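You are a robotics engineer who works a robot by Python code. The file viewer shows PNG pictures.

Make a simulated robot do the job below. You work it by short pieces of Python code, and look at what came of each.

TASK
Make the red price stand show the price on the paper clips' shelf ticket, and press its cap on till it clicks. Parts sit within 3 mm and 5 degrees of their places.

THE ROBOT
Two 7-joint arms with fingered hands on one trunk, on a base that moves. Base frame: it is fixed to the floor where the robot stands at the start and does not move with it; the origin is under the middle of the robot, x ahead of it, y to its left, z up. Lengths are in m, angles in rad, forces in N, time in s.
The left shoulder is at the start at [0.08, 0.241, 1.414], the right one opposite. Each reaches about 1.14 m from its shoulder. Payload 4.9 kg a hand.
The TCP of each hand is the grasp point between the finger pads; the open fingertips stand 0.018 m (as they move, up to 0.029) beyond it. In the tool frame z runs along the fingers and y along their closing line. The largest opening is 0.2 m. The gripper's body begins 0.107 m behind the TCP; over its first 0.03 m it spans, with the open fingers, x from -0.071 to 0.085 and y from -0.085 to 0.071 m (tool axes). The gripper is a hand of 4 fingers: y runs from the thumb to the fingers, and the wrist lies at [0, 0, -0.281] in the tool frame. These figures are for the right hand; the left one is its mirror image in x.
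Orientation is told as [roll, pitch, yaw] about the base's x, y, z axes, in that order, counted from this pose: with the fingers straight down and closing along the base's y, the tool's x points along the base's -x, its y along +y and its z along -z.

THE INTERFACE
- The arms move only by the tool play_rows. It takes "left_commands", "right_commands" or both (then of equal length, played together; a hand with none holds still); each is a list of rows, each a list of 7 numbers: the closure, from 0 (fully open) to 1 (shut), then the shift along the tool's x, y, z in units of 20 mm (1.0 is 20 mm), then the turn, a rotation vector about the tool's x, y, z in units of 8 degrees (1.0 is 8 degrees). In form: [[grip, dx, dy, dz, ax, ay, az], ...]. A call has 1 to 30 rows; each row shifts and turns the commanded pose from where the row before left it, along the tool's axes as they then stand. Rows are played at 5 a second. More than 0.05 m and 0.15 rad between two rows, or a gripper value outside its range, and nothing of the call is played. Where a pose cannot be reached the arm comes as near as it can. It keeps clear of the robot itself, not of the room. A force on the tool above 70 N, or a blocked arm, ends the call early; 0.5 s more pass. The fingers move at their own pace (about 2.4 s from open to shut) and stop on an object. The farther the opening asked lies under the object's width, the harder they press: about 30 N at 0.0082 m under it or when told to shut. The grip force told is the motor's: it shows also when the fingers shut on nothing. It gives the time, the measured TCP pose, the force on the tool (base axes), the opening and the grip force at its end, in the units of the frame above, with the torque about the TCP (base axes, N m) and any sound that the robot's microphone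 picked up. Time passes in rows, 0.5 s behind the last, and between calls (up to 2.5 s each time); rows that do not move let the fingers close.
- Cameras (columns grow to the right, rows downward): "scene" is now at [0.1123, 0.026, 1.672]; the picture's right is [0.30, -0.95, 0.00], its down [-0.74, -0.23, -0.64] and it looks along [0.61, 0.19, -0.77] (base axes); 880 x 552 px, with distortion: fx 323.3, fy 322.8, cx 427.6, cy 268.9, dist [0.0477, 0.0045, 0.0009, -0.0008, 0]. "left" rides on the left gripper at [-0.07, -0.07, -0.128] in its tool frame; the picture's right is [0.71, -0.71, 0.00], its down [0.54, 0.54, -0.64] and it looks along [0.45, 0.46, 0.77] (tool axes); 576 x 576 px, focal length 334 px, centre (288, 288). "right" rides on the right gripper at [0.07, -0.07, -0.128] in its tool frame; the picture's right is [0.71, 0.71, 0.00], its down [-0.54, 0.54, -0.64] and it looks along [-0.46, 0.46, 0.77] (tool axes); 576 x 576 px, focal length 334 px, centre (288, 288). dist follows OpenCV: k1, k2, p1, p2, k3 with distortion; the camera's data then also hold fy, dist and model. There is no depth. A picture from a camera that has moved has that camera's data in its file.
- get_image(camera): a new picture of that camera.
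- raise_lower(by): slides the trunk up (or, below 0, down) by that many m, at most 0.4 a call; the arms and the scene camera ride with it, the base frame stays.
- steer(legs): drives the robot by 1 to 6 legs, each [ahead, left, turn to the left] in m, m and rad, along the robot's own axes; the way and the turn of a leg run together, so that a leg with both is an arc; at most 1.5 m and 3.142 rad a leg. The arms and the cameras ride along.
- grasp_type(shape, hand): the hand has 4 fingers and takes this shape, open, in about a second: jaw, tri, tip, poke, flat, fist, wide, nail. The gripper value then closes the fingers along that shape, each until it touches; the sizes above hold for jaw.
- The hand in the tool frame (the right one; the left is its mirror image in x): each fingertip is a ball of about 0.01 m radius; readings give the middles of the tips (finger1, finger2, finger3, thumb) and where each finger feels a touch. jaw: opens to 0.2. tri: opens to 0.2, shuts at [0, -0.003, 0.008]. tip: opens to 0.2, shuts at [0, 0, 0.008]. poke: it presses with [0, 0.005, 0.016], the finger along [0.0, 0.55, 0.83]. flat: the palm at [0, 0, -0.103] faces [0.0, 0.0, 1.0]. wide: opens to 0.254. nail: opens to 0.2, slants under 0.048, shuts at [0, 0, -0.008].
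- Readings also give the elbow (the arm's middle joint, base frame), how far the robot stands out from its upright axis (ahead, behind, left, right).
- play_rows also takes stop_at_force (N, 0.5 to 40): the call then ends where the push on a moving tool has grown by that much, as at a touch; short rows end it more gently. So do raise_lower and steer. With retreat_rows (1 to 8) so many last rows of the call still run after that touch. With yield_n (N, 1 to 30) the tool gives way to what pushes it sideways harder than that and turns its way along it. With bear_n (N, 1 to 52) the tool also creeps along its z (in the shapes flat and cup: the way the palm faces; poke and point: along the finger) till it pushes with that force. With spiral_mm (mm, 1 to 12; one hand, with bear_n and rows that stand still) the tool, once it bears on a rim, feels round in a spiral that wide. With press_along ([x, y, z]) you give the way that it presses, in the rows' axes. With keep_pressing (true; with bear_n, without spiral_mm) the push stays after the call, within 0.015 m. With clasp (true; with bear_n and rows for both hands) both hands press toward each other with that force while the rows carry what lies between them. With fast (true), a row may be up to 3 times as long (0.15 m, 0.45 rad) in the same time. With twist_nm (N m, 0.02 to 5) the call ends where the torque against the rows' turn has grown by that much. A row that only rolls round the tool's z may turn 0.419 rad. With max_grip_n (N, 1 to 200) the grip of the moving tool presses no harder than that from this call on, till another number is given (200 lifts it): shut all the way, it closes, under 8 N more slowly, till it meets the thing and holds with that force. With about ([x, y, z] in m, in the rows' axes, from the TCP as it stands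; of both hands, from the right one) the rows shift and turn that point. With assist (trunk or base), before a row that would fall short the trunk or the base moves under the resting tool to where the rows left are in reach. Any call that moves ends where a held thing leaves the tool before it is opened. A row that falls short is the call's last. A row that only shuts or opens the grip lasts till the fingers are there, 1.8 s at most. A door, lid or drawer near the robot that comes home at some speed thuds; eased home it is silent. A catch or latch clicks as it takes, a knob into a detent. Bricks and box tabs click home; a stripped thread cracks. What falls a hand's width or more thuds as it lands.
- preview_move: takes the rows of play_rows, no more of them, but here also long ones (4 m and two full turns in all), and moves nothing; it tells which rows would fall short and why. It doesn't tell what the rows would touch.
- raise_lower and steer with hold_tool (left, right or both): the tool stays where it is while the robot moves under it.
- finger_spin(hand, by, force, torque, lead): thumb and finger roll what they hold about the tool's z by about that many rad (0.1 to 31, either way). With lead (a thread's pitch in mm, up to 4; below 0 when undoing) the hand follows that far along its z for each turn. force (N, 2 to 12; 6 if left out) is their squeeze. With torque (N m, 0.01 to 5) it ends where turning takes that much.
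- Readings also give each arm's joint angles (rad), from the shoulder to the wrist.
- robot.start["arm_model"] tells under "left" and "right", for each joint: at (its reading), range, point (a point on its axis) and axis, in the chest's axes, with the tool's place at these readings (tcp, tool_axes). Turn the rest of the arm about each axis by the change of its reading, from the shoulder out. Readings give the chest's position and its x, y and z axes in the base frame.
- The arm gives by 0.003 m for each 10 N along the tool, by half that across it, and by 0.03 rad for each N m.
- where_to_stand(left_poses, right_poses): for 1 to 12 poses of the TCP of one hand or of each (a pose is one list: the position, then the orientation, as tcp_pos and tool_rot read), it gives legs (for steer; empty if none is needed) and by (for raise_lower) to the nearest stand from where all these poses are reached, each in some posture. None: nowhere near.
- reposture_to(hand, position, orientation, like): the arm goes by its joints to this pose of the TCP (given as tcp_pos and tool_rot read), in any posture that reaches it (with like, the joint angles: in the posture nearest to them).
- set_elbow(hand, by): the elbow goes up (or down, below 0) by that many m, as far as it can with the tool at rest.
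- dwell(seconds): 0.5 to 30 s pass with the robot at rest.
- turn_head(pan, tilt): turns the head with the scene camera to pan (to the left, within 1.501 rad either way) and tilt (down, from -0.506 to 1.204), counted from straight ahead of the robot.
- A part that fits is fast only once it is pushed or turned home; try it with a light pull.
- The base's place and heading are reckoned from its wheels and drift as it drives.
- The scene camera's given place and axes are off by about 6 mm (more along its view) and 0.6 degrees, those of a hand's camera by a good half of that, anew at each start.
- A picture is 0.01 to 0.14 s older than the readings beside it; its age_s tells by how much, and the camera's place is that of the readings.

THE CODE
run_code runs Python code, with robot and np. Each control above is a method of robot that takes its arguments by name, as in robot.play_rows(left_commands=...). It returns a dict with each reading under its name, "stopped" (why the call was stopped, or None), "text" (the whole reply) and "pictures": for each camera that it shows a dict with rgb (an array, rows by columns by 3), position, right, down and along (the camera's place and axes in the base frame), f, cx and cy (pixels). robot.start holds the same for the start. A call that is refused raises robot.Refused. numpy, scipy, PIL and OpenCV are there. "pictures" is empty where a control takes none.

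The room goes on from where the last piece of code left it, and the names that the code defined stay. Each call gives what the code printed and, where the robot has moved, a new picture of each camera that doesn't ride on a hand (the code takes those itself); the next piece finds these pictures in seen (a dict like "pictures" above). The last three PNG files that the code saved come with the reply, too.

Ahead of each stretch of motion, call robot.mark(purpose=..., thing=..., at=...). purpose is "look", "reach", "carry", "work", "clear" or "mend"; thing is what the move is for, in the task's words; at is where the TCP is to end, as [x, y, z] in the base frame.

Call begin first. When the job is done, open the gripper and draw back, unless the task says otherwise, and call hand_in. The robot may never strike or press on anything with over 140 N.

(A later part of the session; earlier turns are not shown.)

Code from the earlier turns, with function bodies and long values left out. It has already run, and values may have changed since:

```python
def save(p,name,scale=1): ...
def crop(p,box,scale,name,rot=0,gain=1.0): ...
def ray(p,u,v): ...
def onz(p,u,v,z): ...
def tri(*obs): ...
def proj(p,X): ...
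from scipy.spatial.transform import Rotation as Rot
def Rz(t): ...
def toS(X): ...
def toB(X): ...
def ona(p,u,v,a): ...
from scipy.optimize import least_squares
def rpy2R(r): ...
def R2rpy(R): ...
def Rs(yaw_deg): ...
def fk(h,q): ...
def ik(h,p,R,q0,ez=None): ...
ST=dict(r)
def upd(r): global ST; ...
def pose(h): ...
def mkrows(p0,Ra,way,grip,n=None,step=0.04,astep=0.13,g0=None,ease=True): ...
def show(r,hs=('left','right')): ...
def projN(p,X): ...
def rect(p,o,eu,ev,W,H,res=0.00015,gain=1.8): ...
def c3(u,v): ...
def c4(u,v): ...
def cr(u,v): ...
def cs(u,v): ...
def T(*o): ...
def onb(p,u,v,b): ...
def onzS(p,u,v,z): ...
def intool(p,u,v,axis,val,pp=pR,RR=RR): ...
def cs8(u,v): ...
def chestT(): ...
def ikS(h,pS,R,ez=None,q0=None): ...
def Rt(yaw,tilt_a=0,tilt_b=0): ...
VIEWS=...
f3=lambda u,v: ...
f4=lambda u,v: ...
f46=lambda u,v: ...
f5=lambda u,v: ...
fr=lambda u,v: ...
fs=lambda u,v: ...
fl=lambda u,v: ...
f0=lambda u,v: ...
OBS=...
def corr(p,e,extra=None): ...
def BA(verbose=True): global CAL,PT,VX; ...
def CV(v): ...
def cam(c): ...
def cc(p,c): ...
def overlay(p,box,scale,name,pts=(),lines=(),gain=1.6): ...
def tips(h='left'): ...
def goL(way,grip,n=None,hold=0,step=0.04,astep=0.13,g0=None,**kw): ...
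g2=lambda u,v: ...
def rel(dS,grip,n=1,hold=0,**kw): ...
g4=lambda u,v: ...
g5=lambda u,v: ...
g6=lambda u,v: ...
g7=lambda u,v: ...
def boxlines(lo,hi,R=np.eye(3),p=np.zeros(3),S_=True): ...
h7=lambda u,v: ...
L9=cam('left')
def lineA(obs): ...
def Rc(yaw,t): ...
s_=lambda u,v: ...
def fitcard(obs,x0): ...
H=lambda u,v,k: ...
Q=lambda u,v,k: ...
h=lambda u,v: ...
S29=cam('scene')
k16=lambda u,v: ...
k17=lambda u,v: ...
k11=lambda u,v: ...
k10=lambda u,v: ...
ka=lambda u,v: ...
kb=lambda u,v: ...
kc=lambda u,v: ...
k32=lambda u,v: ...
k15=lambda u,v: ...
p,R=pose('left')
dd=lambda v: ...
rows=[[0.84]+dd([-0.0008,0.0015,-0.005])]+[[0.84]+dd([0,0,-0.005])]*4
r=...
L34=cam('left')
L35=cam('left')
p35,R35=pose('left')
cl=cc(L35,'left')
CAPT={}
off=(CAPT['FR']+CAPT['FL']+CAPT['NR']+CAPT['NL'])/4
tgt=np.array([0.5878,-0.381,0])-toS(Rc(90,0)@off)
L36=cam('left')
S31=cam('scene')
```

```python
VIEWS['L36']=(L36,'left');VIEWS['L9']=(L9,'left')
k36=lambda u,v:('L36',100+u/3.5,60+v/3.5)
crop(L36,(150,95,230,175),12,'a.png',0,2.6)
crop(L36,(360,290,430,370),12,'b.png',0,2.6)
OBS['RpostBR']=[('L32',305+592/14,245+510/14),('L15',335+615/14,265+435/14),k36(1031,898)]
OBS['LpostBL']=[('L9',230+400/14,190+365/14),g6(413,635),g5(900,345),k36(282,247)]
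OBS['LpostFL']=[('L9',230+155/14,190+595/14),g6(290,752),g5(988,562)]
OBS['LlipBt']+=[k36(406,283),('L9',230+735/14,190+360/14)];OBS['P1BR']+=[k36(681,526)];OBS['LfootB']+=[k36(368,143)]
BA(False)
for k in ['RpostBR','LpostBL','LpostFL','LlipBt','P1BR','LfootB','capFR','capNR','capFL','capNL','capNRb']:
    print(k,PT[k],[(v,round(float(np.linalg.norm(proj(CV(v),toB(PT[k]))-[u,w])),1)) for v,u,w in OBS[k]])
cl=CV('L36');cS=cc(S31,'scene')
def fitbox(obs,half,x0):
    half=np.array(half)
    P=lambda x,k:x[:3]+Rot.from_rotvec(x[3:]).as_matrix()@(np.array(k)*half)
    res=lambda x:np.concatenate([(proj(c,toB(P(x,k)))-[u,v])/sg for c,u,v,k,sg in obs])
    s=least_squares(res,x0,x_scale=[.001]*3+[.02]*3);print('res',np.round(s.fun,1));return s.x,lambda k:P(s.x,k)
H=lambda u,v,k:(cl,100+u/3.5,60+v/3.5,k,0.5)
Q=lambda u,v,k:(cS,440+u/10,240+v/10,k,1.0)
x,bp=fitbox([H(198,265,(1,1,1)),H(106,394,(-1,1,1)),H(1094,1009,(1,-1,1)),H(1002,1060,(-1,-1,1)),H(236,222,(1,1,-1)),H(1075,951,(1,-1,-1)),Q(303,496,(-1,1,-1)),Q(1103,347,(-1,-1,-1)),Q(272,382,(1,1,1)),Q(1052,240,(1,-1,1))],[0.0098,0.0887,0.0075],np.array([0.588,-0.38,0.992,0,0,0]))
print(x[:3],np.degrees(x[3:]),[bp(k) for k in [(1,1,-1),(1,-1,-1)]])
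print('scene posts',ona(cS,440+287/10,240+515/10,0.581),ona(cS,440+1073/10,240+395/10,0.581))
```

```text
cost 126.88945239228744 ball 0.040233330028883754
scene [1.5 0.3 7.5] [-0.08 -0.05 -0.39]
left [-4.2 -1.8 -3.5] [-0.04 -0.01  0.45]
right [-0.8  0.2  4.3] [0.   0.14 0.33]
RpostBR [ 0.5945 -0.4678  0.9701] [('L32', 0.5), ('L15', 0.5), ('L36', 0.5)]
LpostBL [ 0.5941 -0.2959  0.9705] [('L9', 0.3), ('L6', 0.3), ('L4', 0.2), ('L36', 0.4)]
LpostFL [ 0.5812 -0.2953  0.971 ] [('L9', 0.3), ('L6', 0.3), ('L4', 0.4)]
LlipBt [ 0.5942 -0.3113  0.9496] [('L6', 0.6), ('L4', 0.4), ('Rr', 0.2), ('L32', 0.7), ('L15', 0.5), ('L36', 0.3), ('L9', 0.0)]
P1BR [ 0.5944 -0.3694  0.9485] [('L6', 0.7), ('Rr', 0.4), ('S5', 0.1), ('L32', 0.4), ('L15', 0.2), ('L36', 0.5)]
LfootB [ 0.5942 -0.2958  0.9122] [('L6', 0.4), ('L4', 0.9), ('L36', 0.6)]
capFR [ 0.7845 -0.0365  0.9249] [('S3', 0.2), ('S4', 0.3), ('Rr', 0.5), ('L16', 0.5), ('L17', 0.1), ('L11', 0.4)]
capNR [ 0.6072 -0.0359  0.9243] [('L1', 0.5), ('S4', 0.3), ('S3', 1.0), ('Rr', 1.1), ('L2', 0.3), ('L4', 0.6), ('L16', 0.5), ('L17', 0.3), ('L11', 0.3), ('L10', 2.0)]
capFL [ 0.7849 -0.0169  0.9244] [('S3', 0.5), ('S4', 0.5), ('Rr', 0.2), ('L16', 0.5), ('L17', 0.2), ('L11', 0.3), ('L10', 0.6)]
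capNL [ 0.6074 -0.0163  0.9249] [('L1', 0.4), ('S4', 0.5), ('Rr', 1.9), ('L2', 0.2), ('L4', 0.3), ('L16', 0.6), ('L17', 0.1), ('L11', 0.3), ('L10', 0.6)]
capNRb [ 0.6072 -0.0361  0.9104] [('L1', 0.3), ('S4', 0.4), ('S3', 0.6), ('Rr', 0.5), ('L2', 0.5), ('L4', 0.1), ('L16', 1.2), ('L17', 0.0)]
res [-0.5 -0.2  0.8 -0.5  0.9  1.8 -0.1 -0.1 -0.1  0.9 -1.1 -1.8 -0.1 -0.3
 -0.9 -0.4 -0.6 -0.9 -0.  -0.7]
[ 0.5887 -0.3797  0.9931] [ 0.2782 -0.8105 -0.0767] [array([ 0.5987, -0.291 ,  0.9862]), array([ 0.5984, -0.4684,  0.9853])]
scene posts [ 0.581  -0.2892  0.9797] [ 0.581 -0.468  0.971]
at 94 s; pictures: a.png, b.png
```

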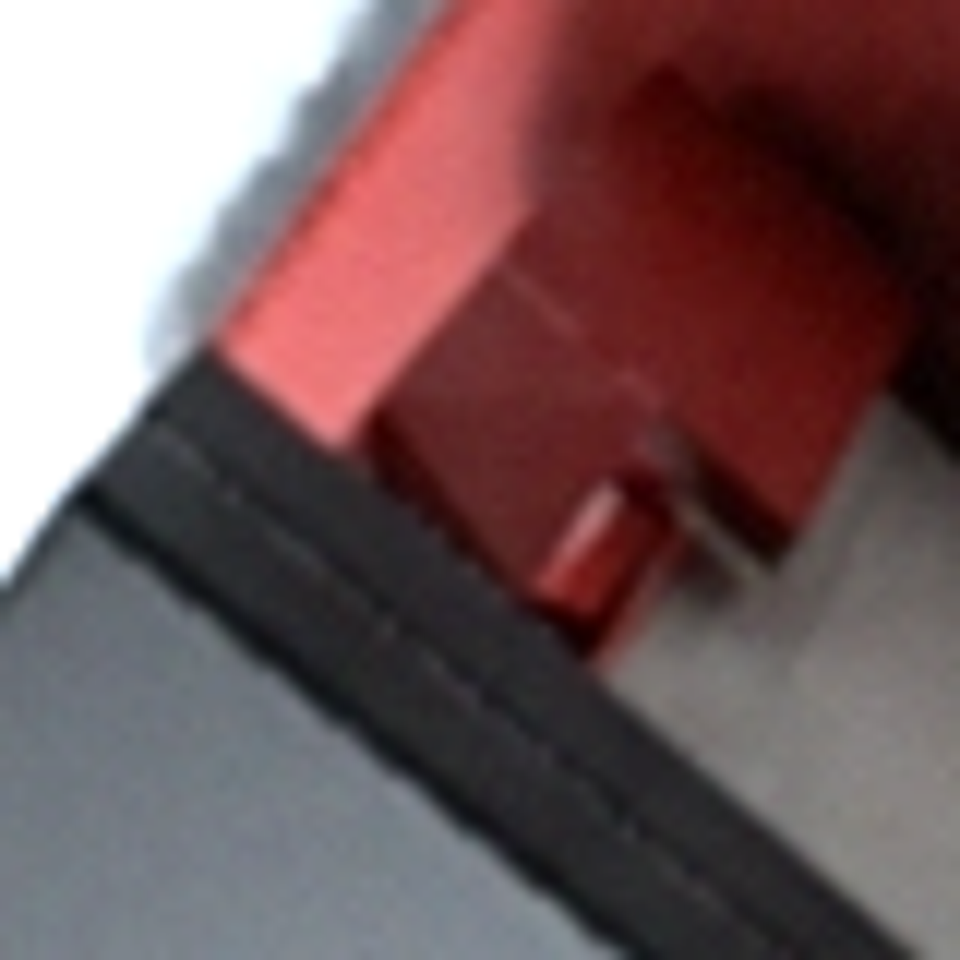

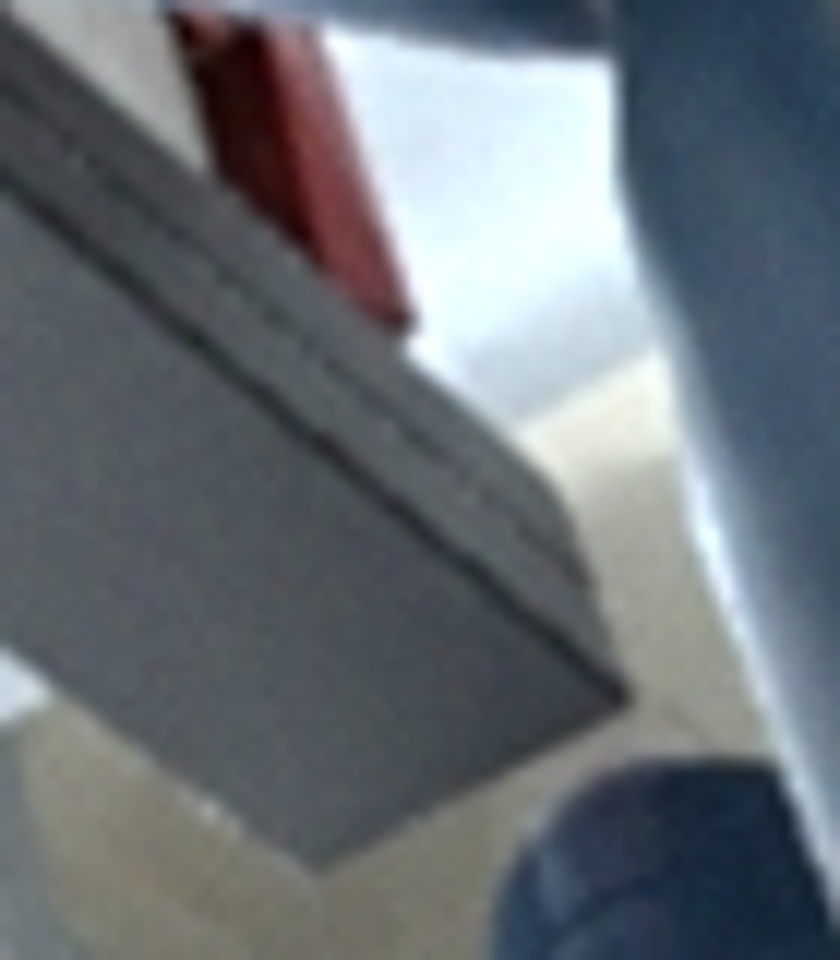

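```python
robot.mark(purpose='carry',thing="price stand's cap",at=toB([0.5878,-0.377,0.984]).tolist())
rel([-0.0006,-0.0022,-0.0095],1.0,n=3)
L37=cam('left');stL37=dict(ST);S32=cam('scene')
crop(L37,(150,95,230,175),12,'a.png',0,2.6)
crop(L37,(360,290,430,370),12,'b.png',0,2.6)
crop(S32,(440,240,590,335),10,'c.png',0,2)
```

```text
stopped None t 94.7
left tcpS [ 0.5872 -0.3774  0.9933] rpyS [ 0.29  0.23 90.06] F [-0.1 -0.1  0.9] M [ 0.01 -0.01  0.02] w 0.0175 gf 20.1 elbowS [0.5999 0.0373 1.2251] q [0.38, 1.937, -1.513, 1.477, -1.21, 1.651, 1.698]
   left_touch [None, [0.0002, 0.0114, 0.0065], None, [0.0, -0.0102, 0.0075]]
   left joints allow a turn about the tool's z of [4.712, -1.396]
at 95 s; pictures: scene, a.png, b.png, c.png
```

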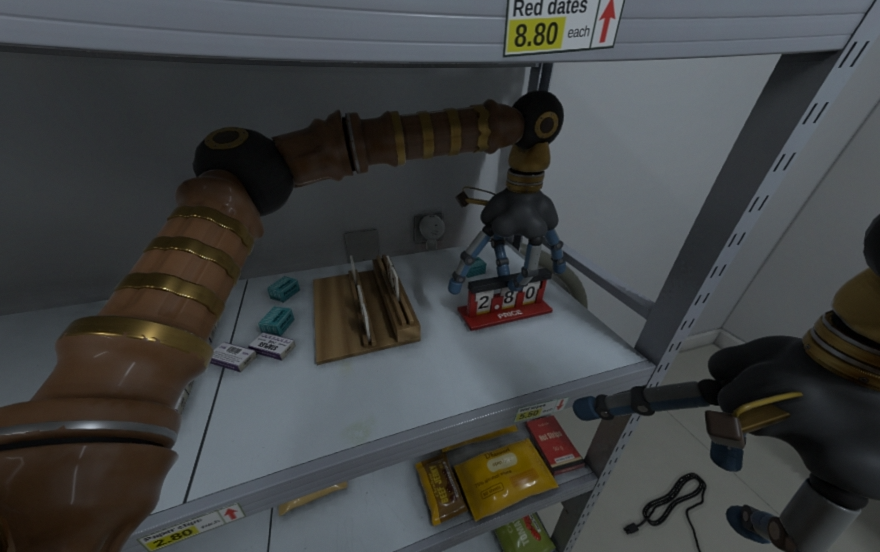

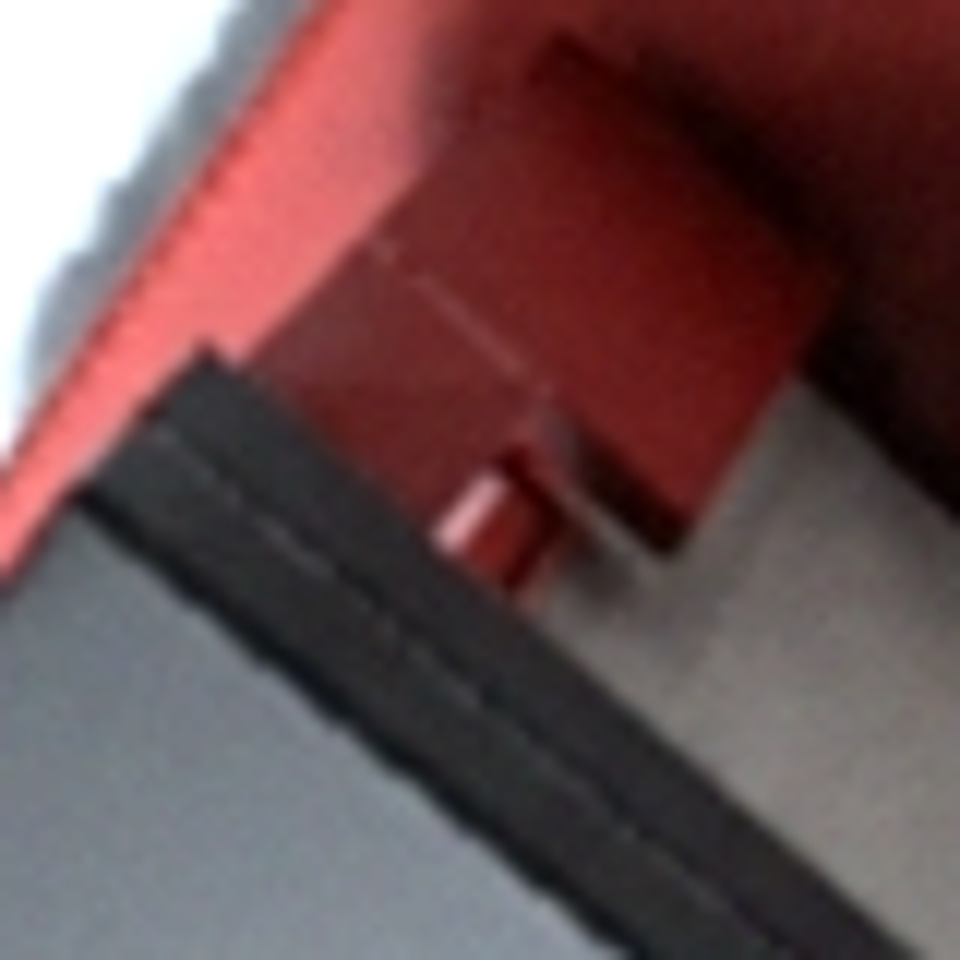

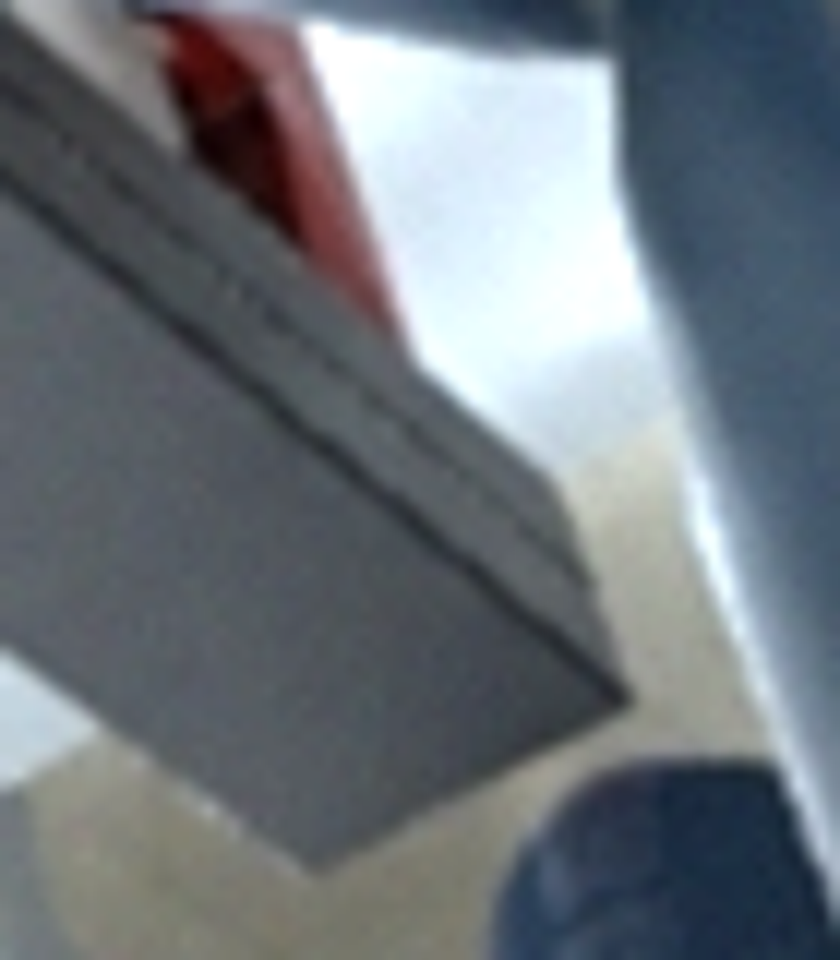

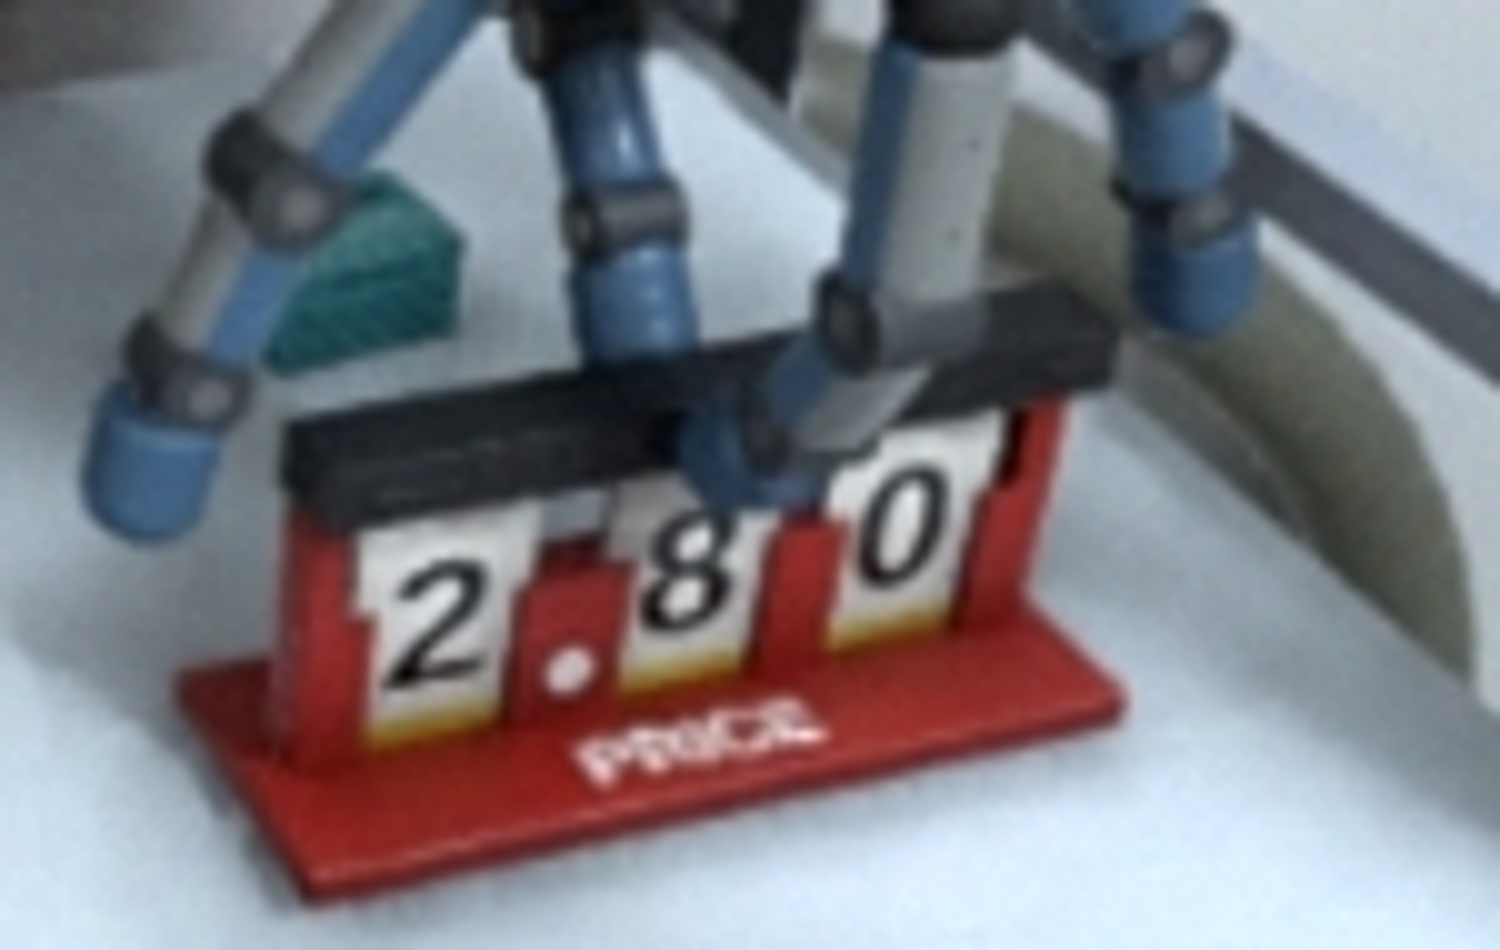

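```python
for nm,Lx,pts in [('36',L36,[(795,550),(662,62),(500,268)]),('37',L37,[(693,540),(565,38),(370,235)])]:
    cl=cc(Lx,'left')
    print(nm,[onzS(cl,150+u/12,95+v/12,z) for (u,v),z in zip(pts,(0.9496,0.9122,0.9496))])
    H=lambda u,v,k:(cl,100+u/3.5,60+v/3.5,k,0.5)
    x,bp=fitbox([H(198,265,(1,1,1)),H(106,394,(-1,1,1)),H(1094,1009,(1,-1,1)),H(1002,1060,(-1,-1,1)),H(236,222,(1,1,-1)),H(1075,951,(1,-1,-1))],[0.0098,0.0887,0.0075],np.array([0.588,-0.38,0.992,0,0,0]))
    print(x[:3],np.degrees(x[3:]))
    e=(325,25) if nm=='36' else (303,28)
    print('right post edge',ona(cl,360+e[0]/12,290+e[1]/12,0.5945))
```

```text
36 [array([ 0.5949, -0.3121,  0.9496]), array([ 0.5955, -0.2964,  0.9122]), array([ 0.5954, -0.2967,  0.9496])]
res [-0.2 -0.2  0.4 -0.1  1.   1.9 -0.1 -0.1 -0.1  0.3 -1.1 -1.8]
[ 0.5893 -0.3804  0.9932] [ 0.6577 -0.9121 -0.27  ]
right post edge [ 0.5945 -0.4708  0.9416]
37 [array([ 0.5951, -0.3113,  0.9496]), array([ 0.5955, -0.2957,  0.9122]), array([ 0.5956, -0.2955,  0.9496])]
res [-0.2 -0.2  0.4 -0.1  1.   1.9 -0.1 -0.1 -0.1  0.3 -1.1 -1.8]
[ 0.5889 -0.3835  0.9844] [ 0.7615 -0.938  -0.388 ]
right post edge [ 0.5945 -0.4685  0.9376]
at 95 s; pictures: none, as the robot has not moved
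```

```python
cS=cc(S32,'scene')
cl=cc(L37,'left')
import itertools
def fitlines(bp):
    K=list(itertools.product((-1,1),repeat=3))
    return [(toB(bp(a)),toB(bp(b))) for i,a in enumerate(K) for b in K[i+1:] if sum(x!=y for x,y in zip(a,b))==1]
posts=boxlines([0.5812,-0.3035,0.911],[0.5943,-0.2957,0.9735])+boxlines([0.5812,-0.4678,0.911],[0.5943,-0.46,0.9735])+boxlines([0.5535,-0.476,0.902],[0.622,-0.287,0.911])
overlay(cS,(455,260,560,335),14,'a.png',lines=posts+fitlines(bp),gain=2.2)
overlay(cc(S29,'scene'),(455,260,560,335),14,'b.png',lines=posts,gain=2.2)
overlay(cl,(110,60,440,380),4,'c.png',lines=posts+fitlines(bp),gain=2.0)
```

```text
at 95 s; pictures: a.png, b.png, c.png
```

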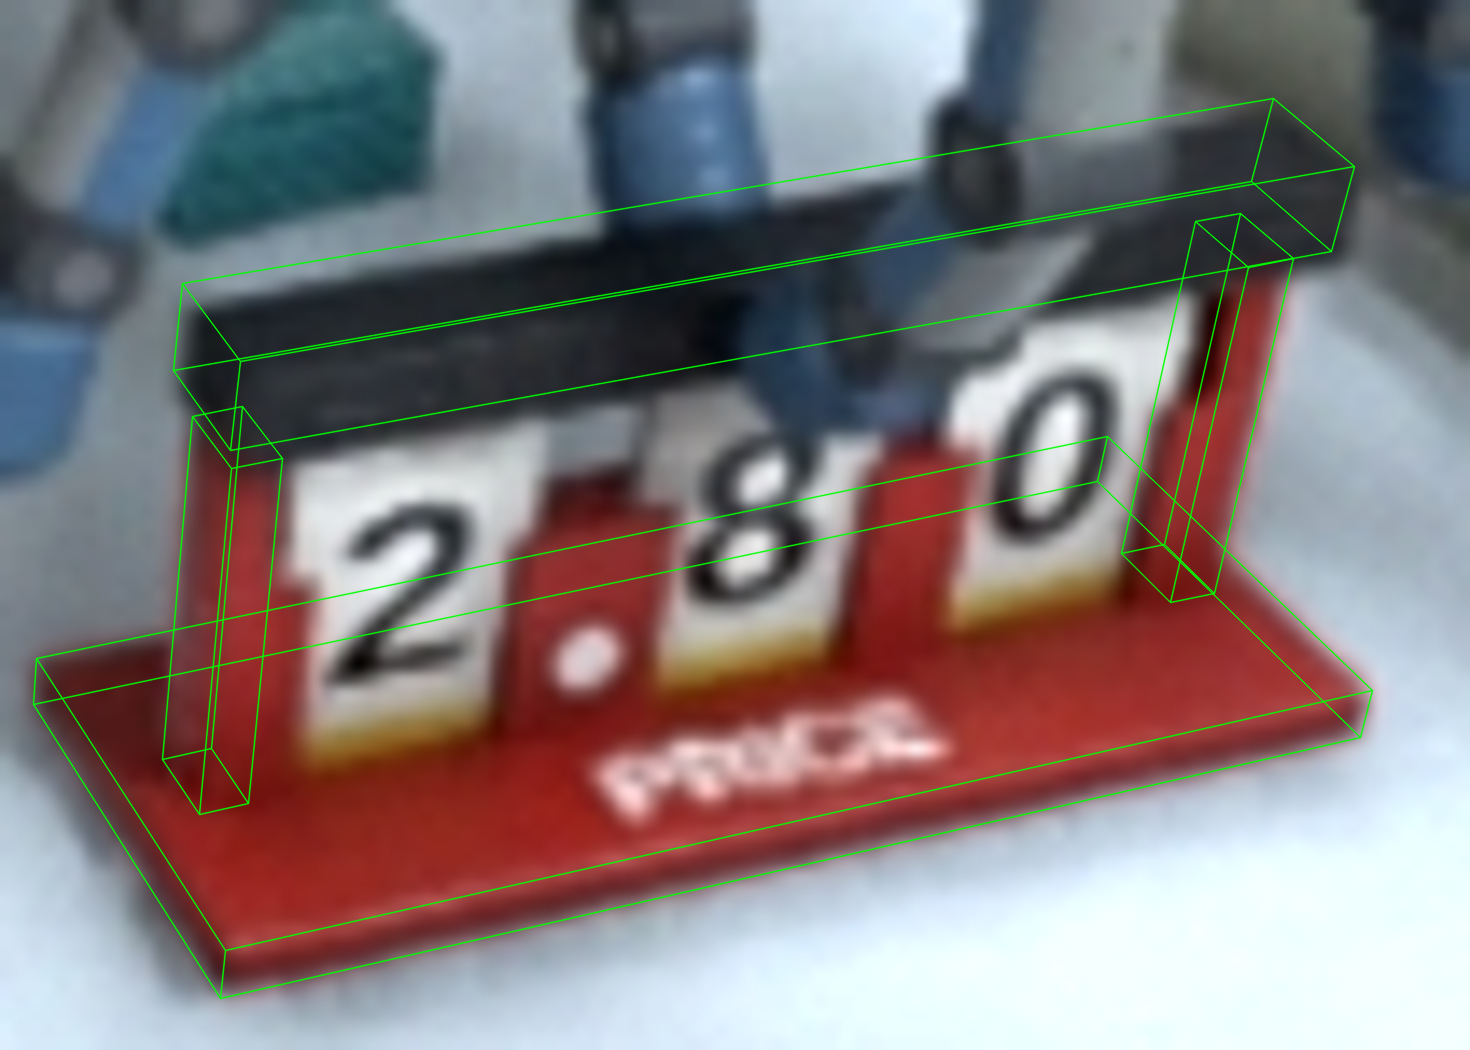

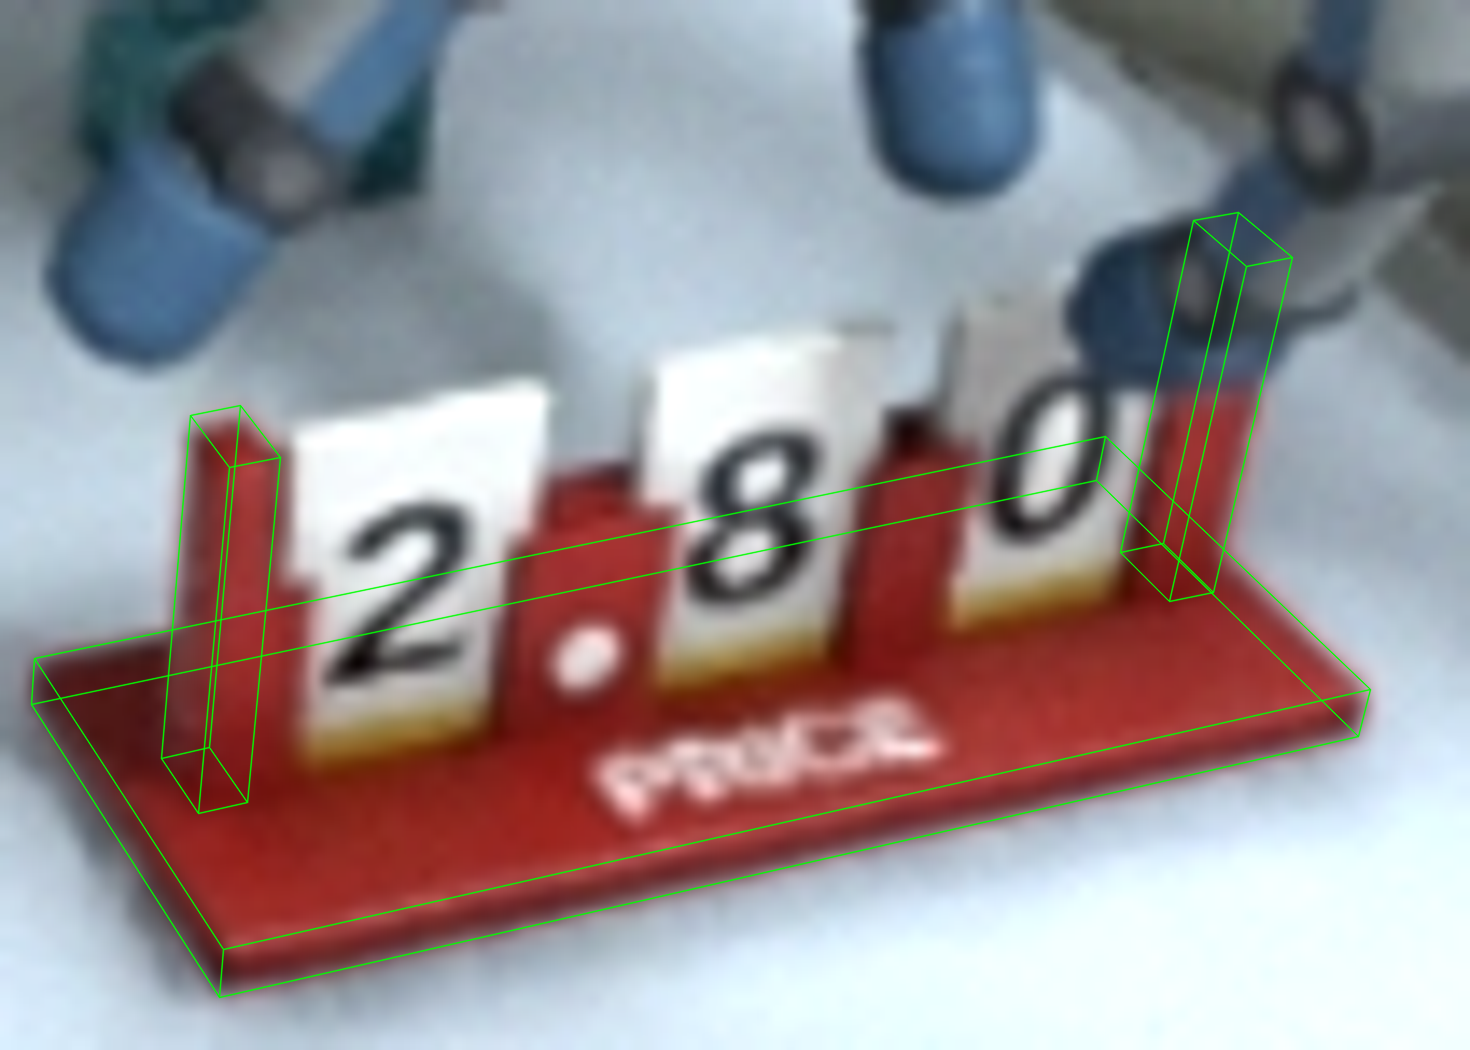

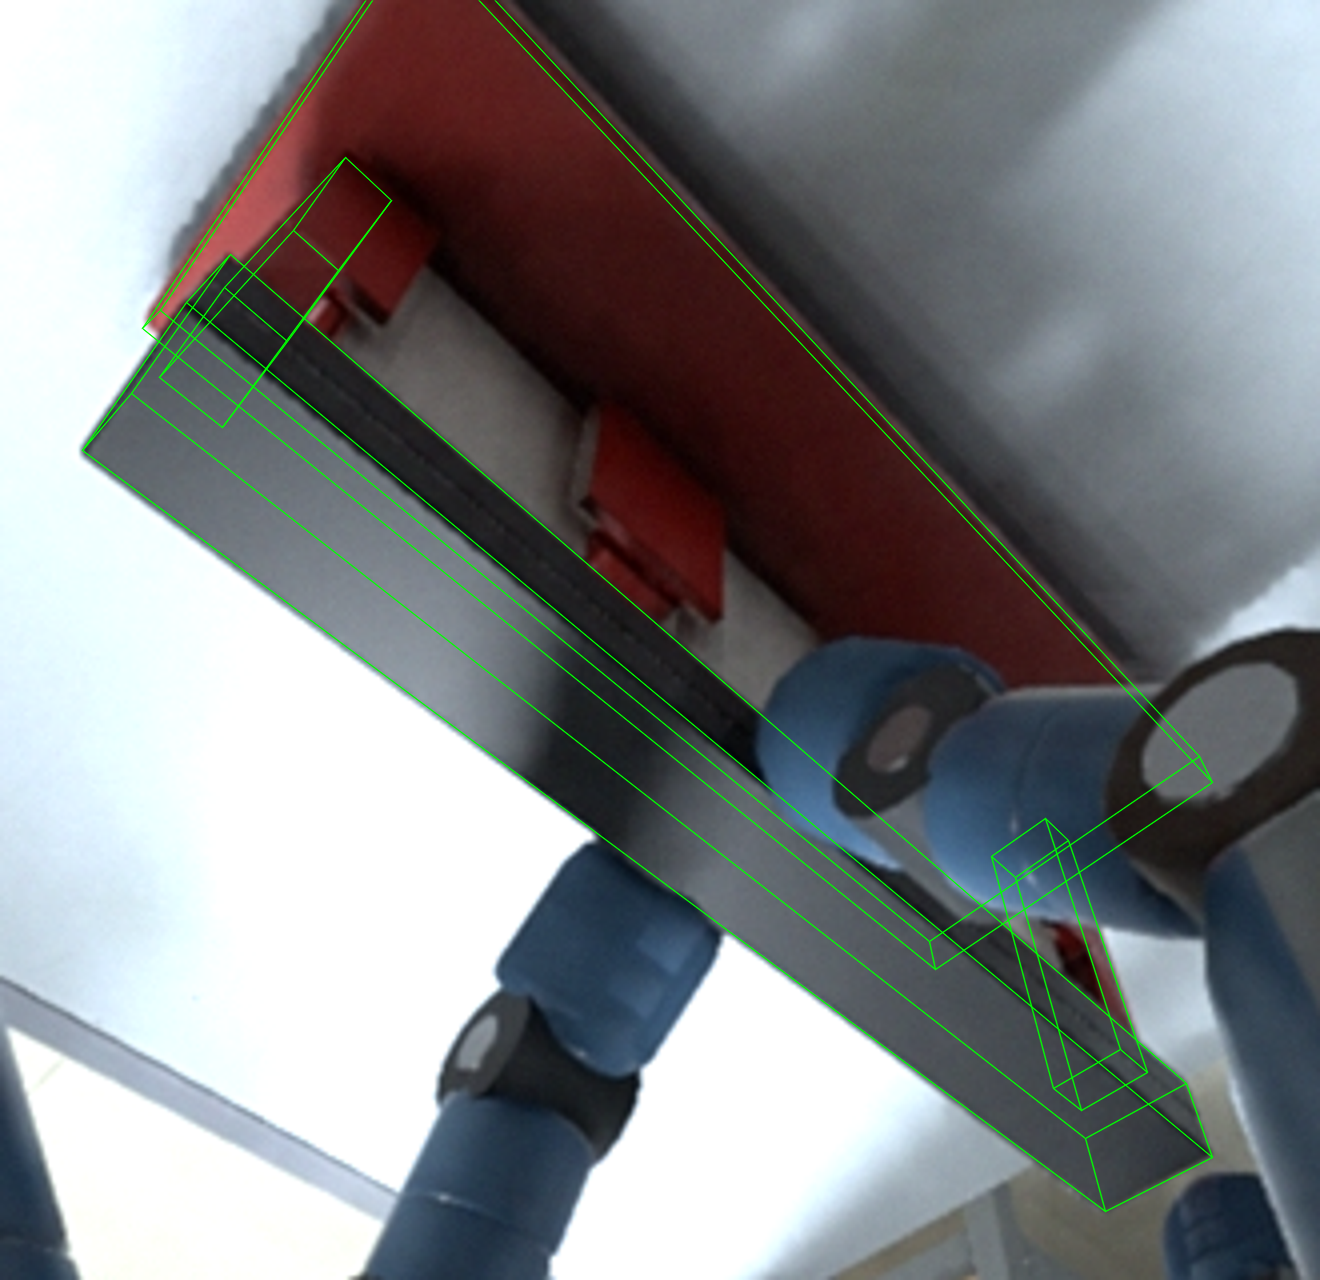

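```python
p,R=pose('left')
dd=lambda v:(R.T@toB(v)/0.02).tolist()+[0,0,0]
rows=[[1.0]+dd([0.0005,0.0019,0]),[1.0]+dd([0,0,-0.001])]+[[1.0]+dd([0,0,-0.0025])]*5
r=upd(robot.play_rows(left_commands=rows,stop_at_force=5));show(r,('left',))
L38=cam('left');stL38=dict(ST);S33=cam('scene')
overlay(cc(L38,'left'),(110,60,440,380),4,'a.png',gain=2.0)
overlay(cc(S33,'scene'),(455,260,560,335),14,'b.png',lines=posts,gain=2.2)
```

```text
stopped stopped in row 7 (left hand): the force on the tool changed by as much as was asked; the commanded pose now lies on the row's line, as far along as the tool got t 96.6
left tcpS [ 0.5896 -0.3776  0.988 ] rpyS [ 0.17  0.23 90.06] F [-1.5  1.4  1.2] M [0.04 0.02 0.  ] w 0.0177 gf 20.3 elbowS [0.6017 0.0407 1.221 ] q [0.384, 1.92, -1.508, 1.485, -1.227, 1.653, 1.703]
   left_touch [None, [0.0002, 0.011, 0.0071], None, [-0.0009, -0.0104, 0.0071]]
   left joints allow a turn about the tool's z of [4.712, -1.396]
   stopped in row 7 (left hand) the force on the tool changed by as much as was asked; the commanded pose now lies on the row's line, as far along as the tool got
at 97 s; pictures: scene, a.png, b.png
```

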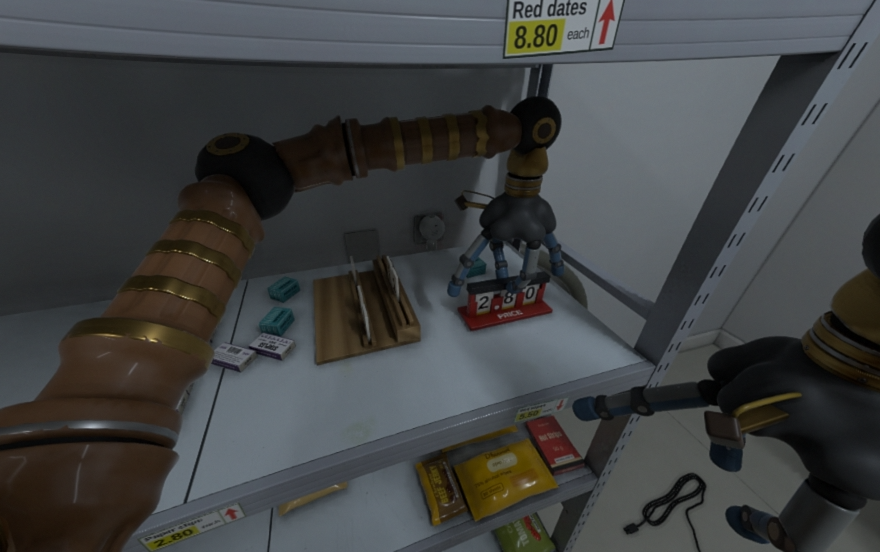

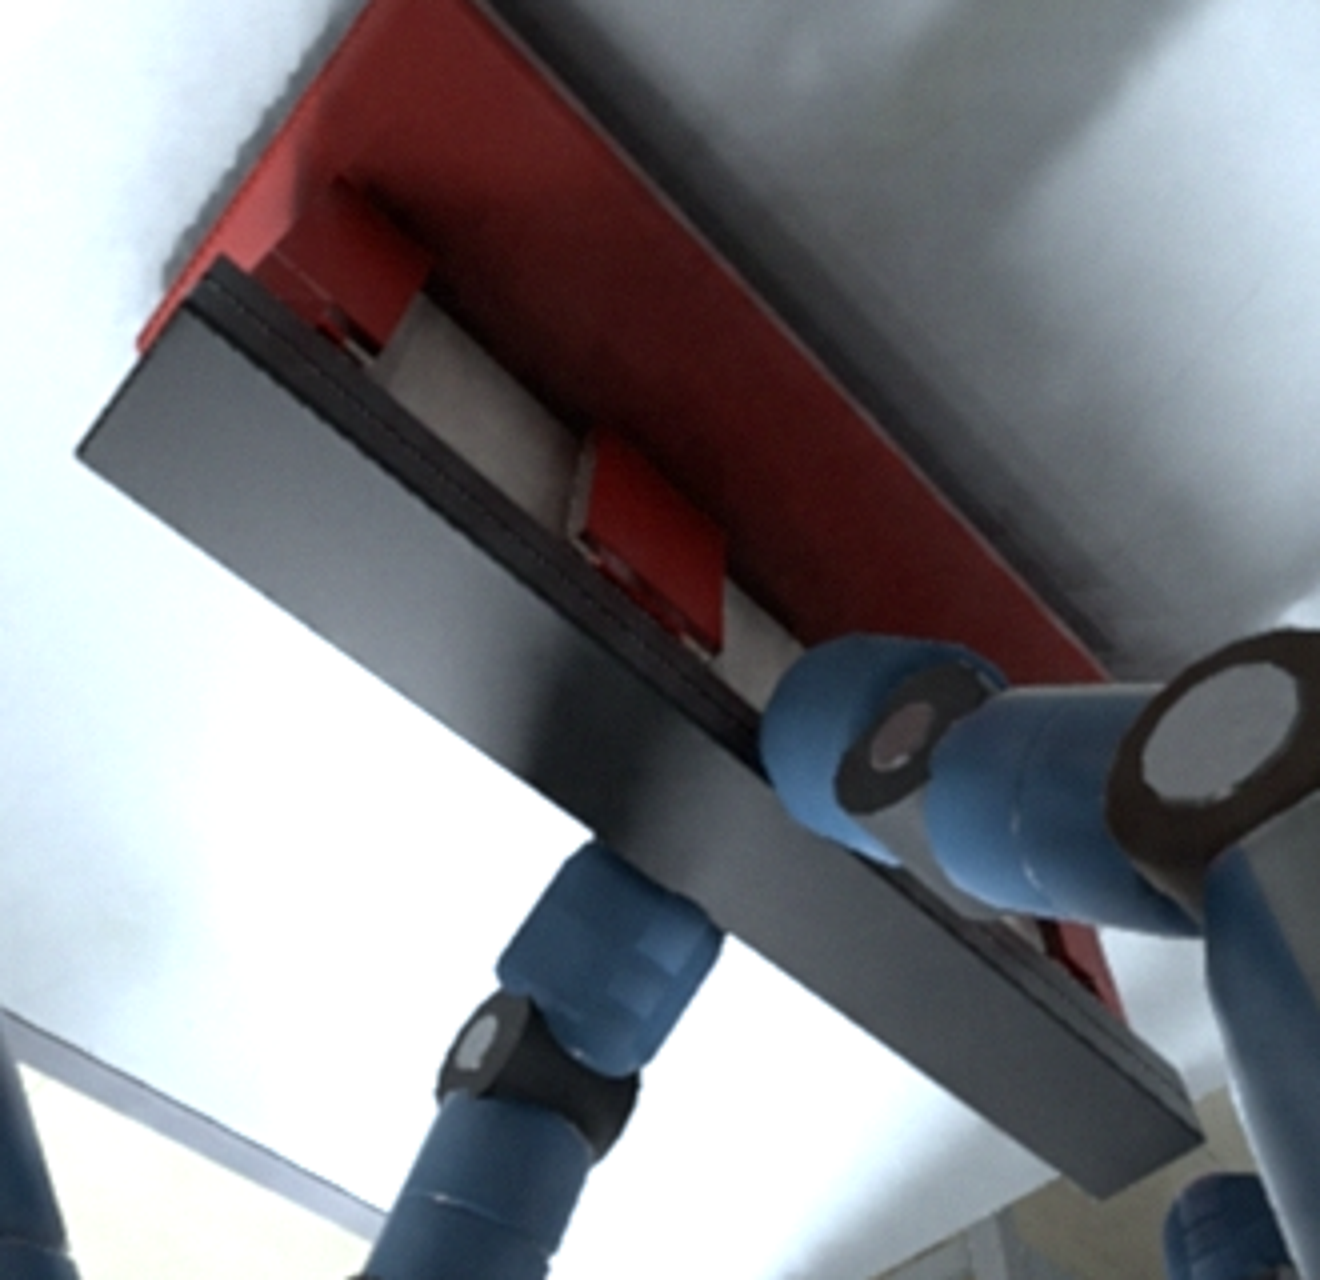

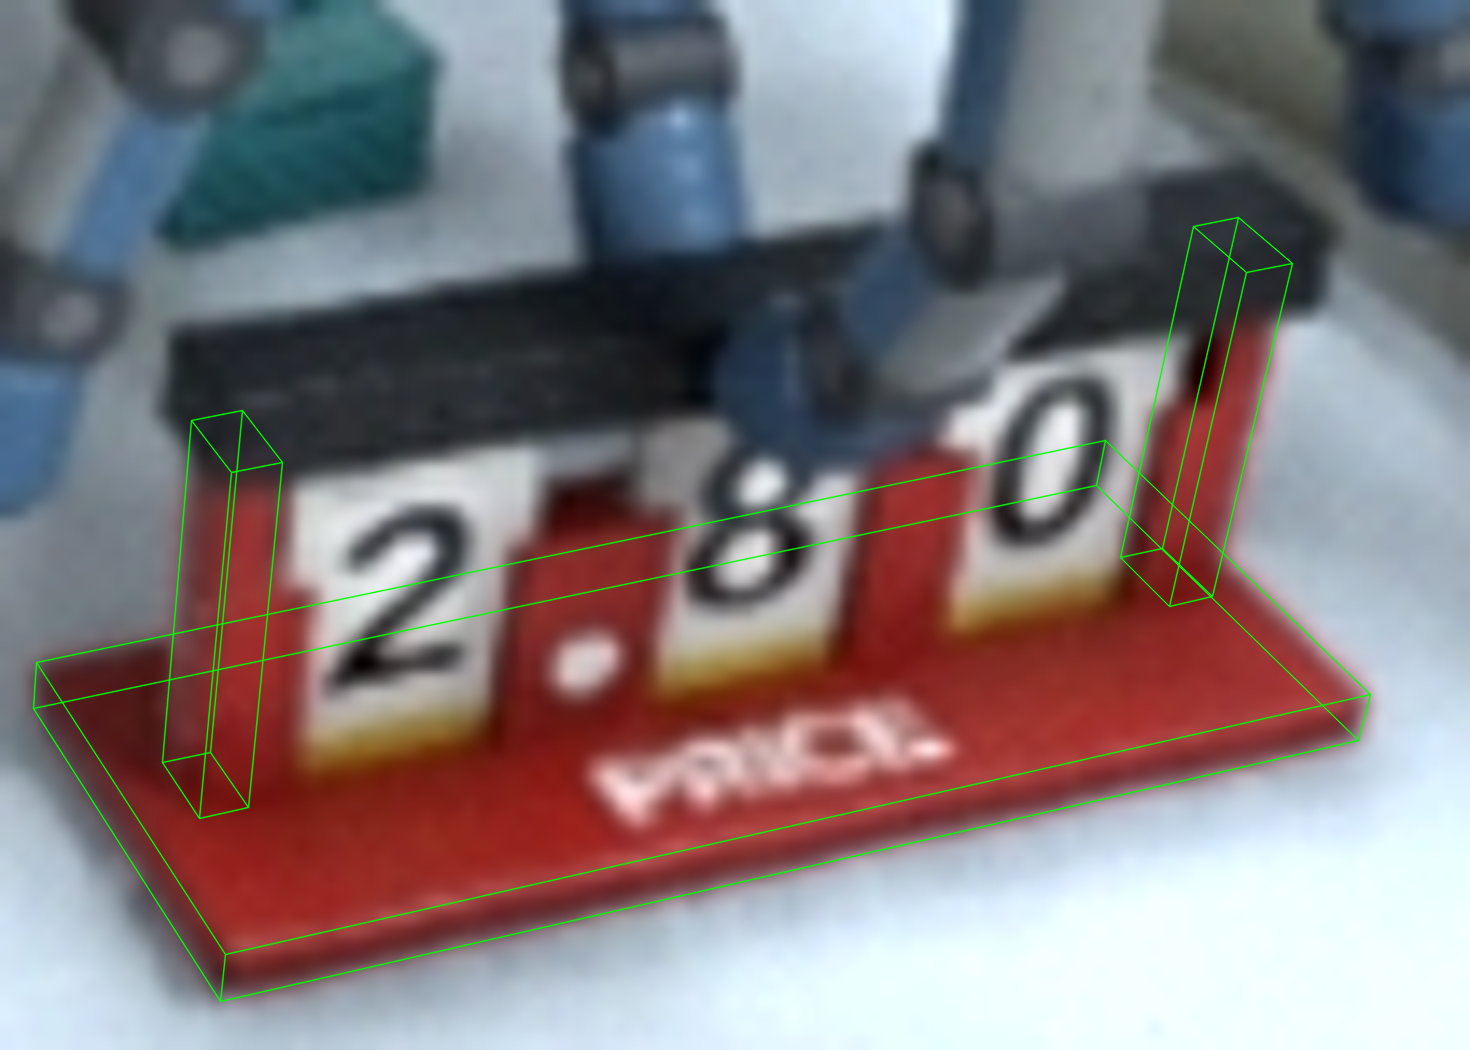

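```python
print(ST.keys())
p,R=pose('left'); print(toS(p), R)
s=cam('scene'); l=cam('left')
crop(s,(455,260,560,335),14,'S34.png')
crop(l,(110,60,440,380),4,'L39.png')
```

```text
dict_keys(['stopped', 'text', 'time', 'left_tcp_pos', 'left_tool_rot', 'left_contact_force', 'left_moment', 'left_grip_width', 'left_gripper_force', 'left_shape', 'left_fingertips', 'left_touch', 'left_joint angles', 'left_elbow', 'right_tcp_pos', 'right_tool_rot', 'right_contact_force', 'right_moment', 'right_grip_width', 'right_gripper_force', 'right_shape', 'right_fingertips', 'right_joint angles', 'right_elbow', "left joints allow a turn about the tool's z of", 'trunk travel left (down, up)', 'robot x, y, heading', 'stands out', 'chest position', 'chest axes', 'head pan, tilt', 'stopped in row 7 (left hand)', 'pictures'])
[ 0.5896 -0.3776  0.988 ] [[ 0.544  -0.8391 -0.0003]
 [-0.8391 -0.544  -0.005 ]
 [ 0.004   0.003  -1.    ]]
at 97 s; pictures: S34.png, L39.png
```

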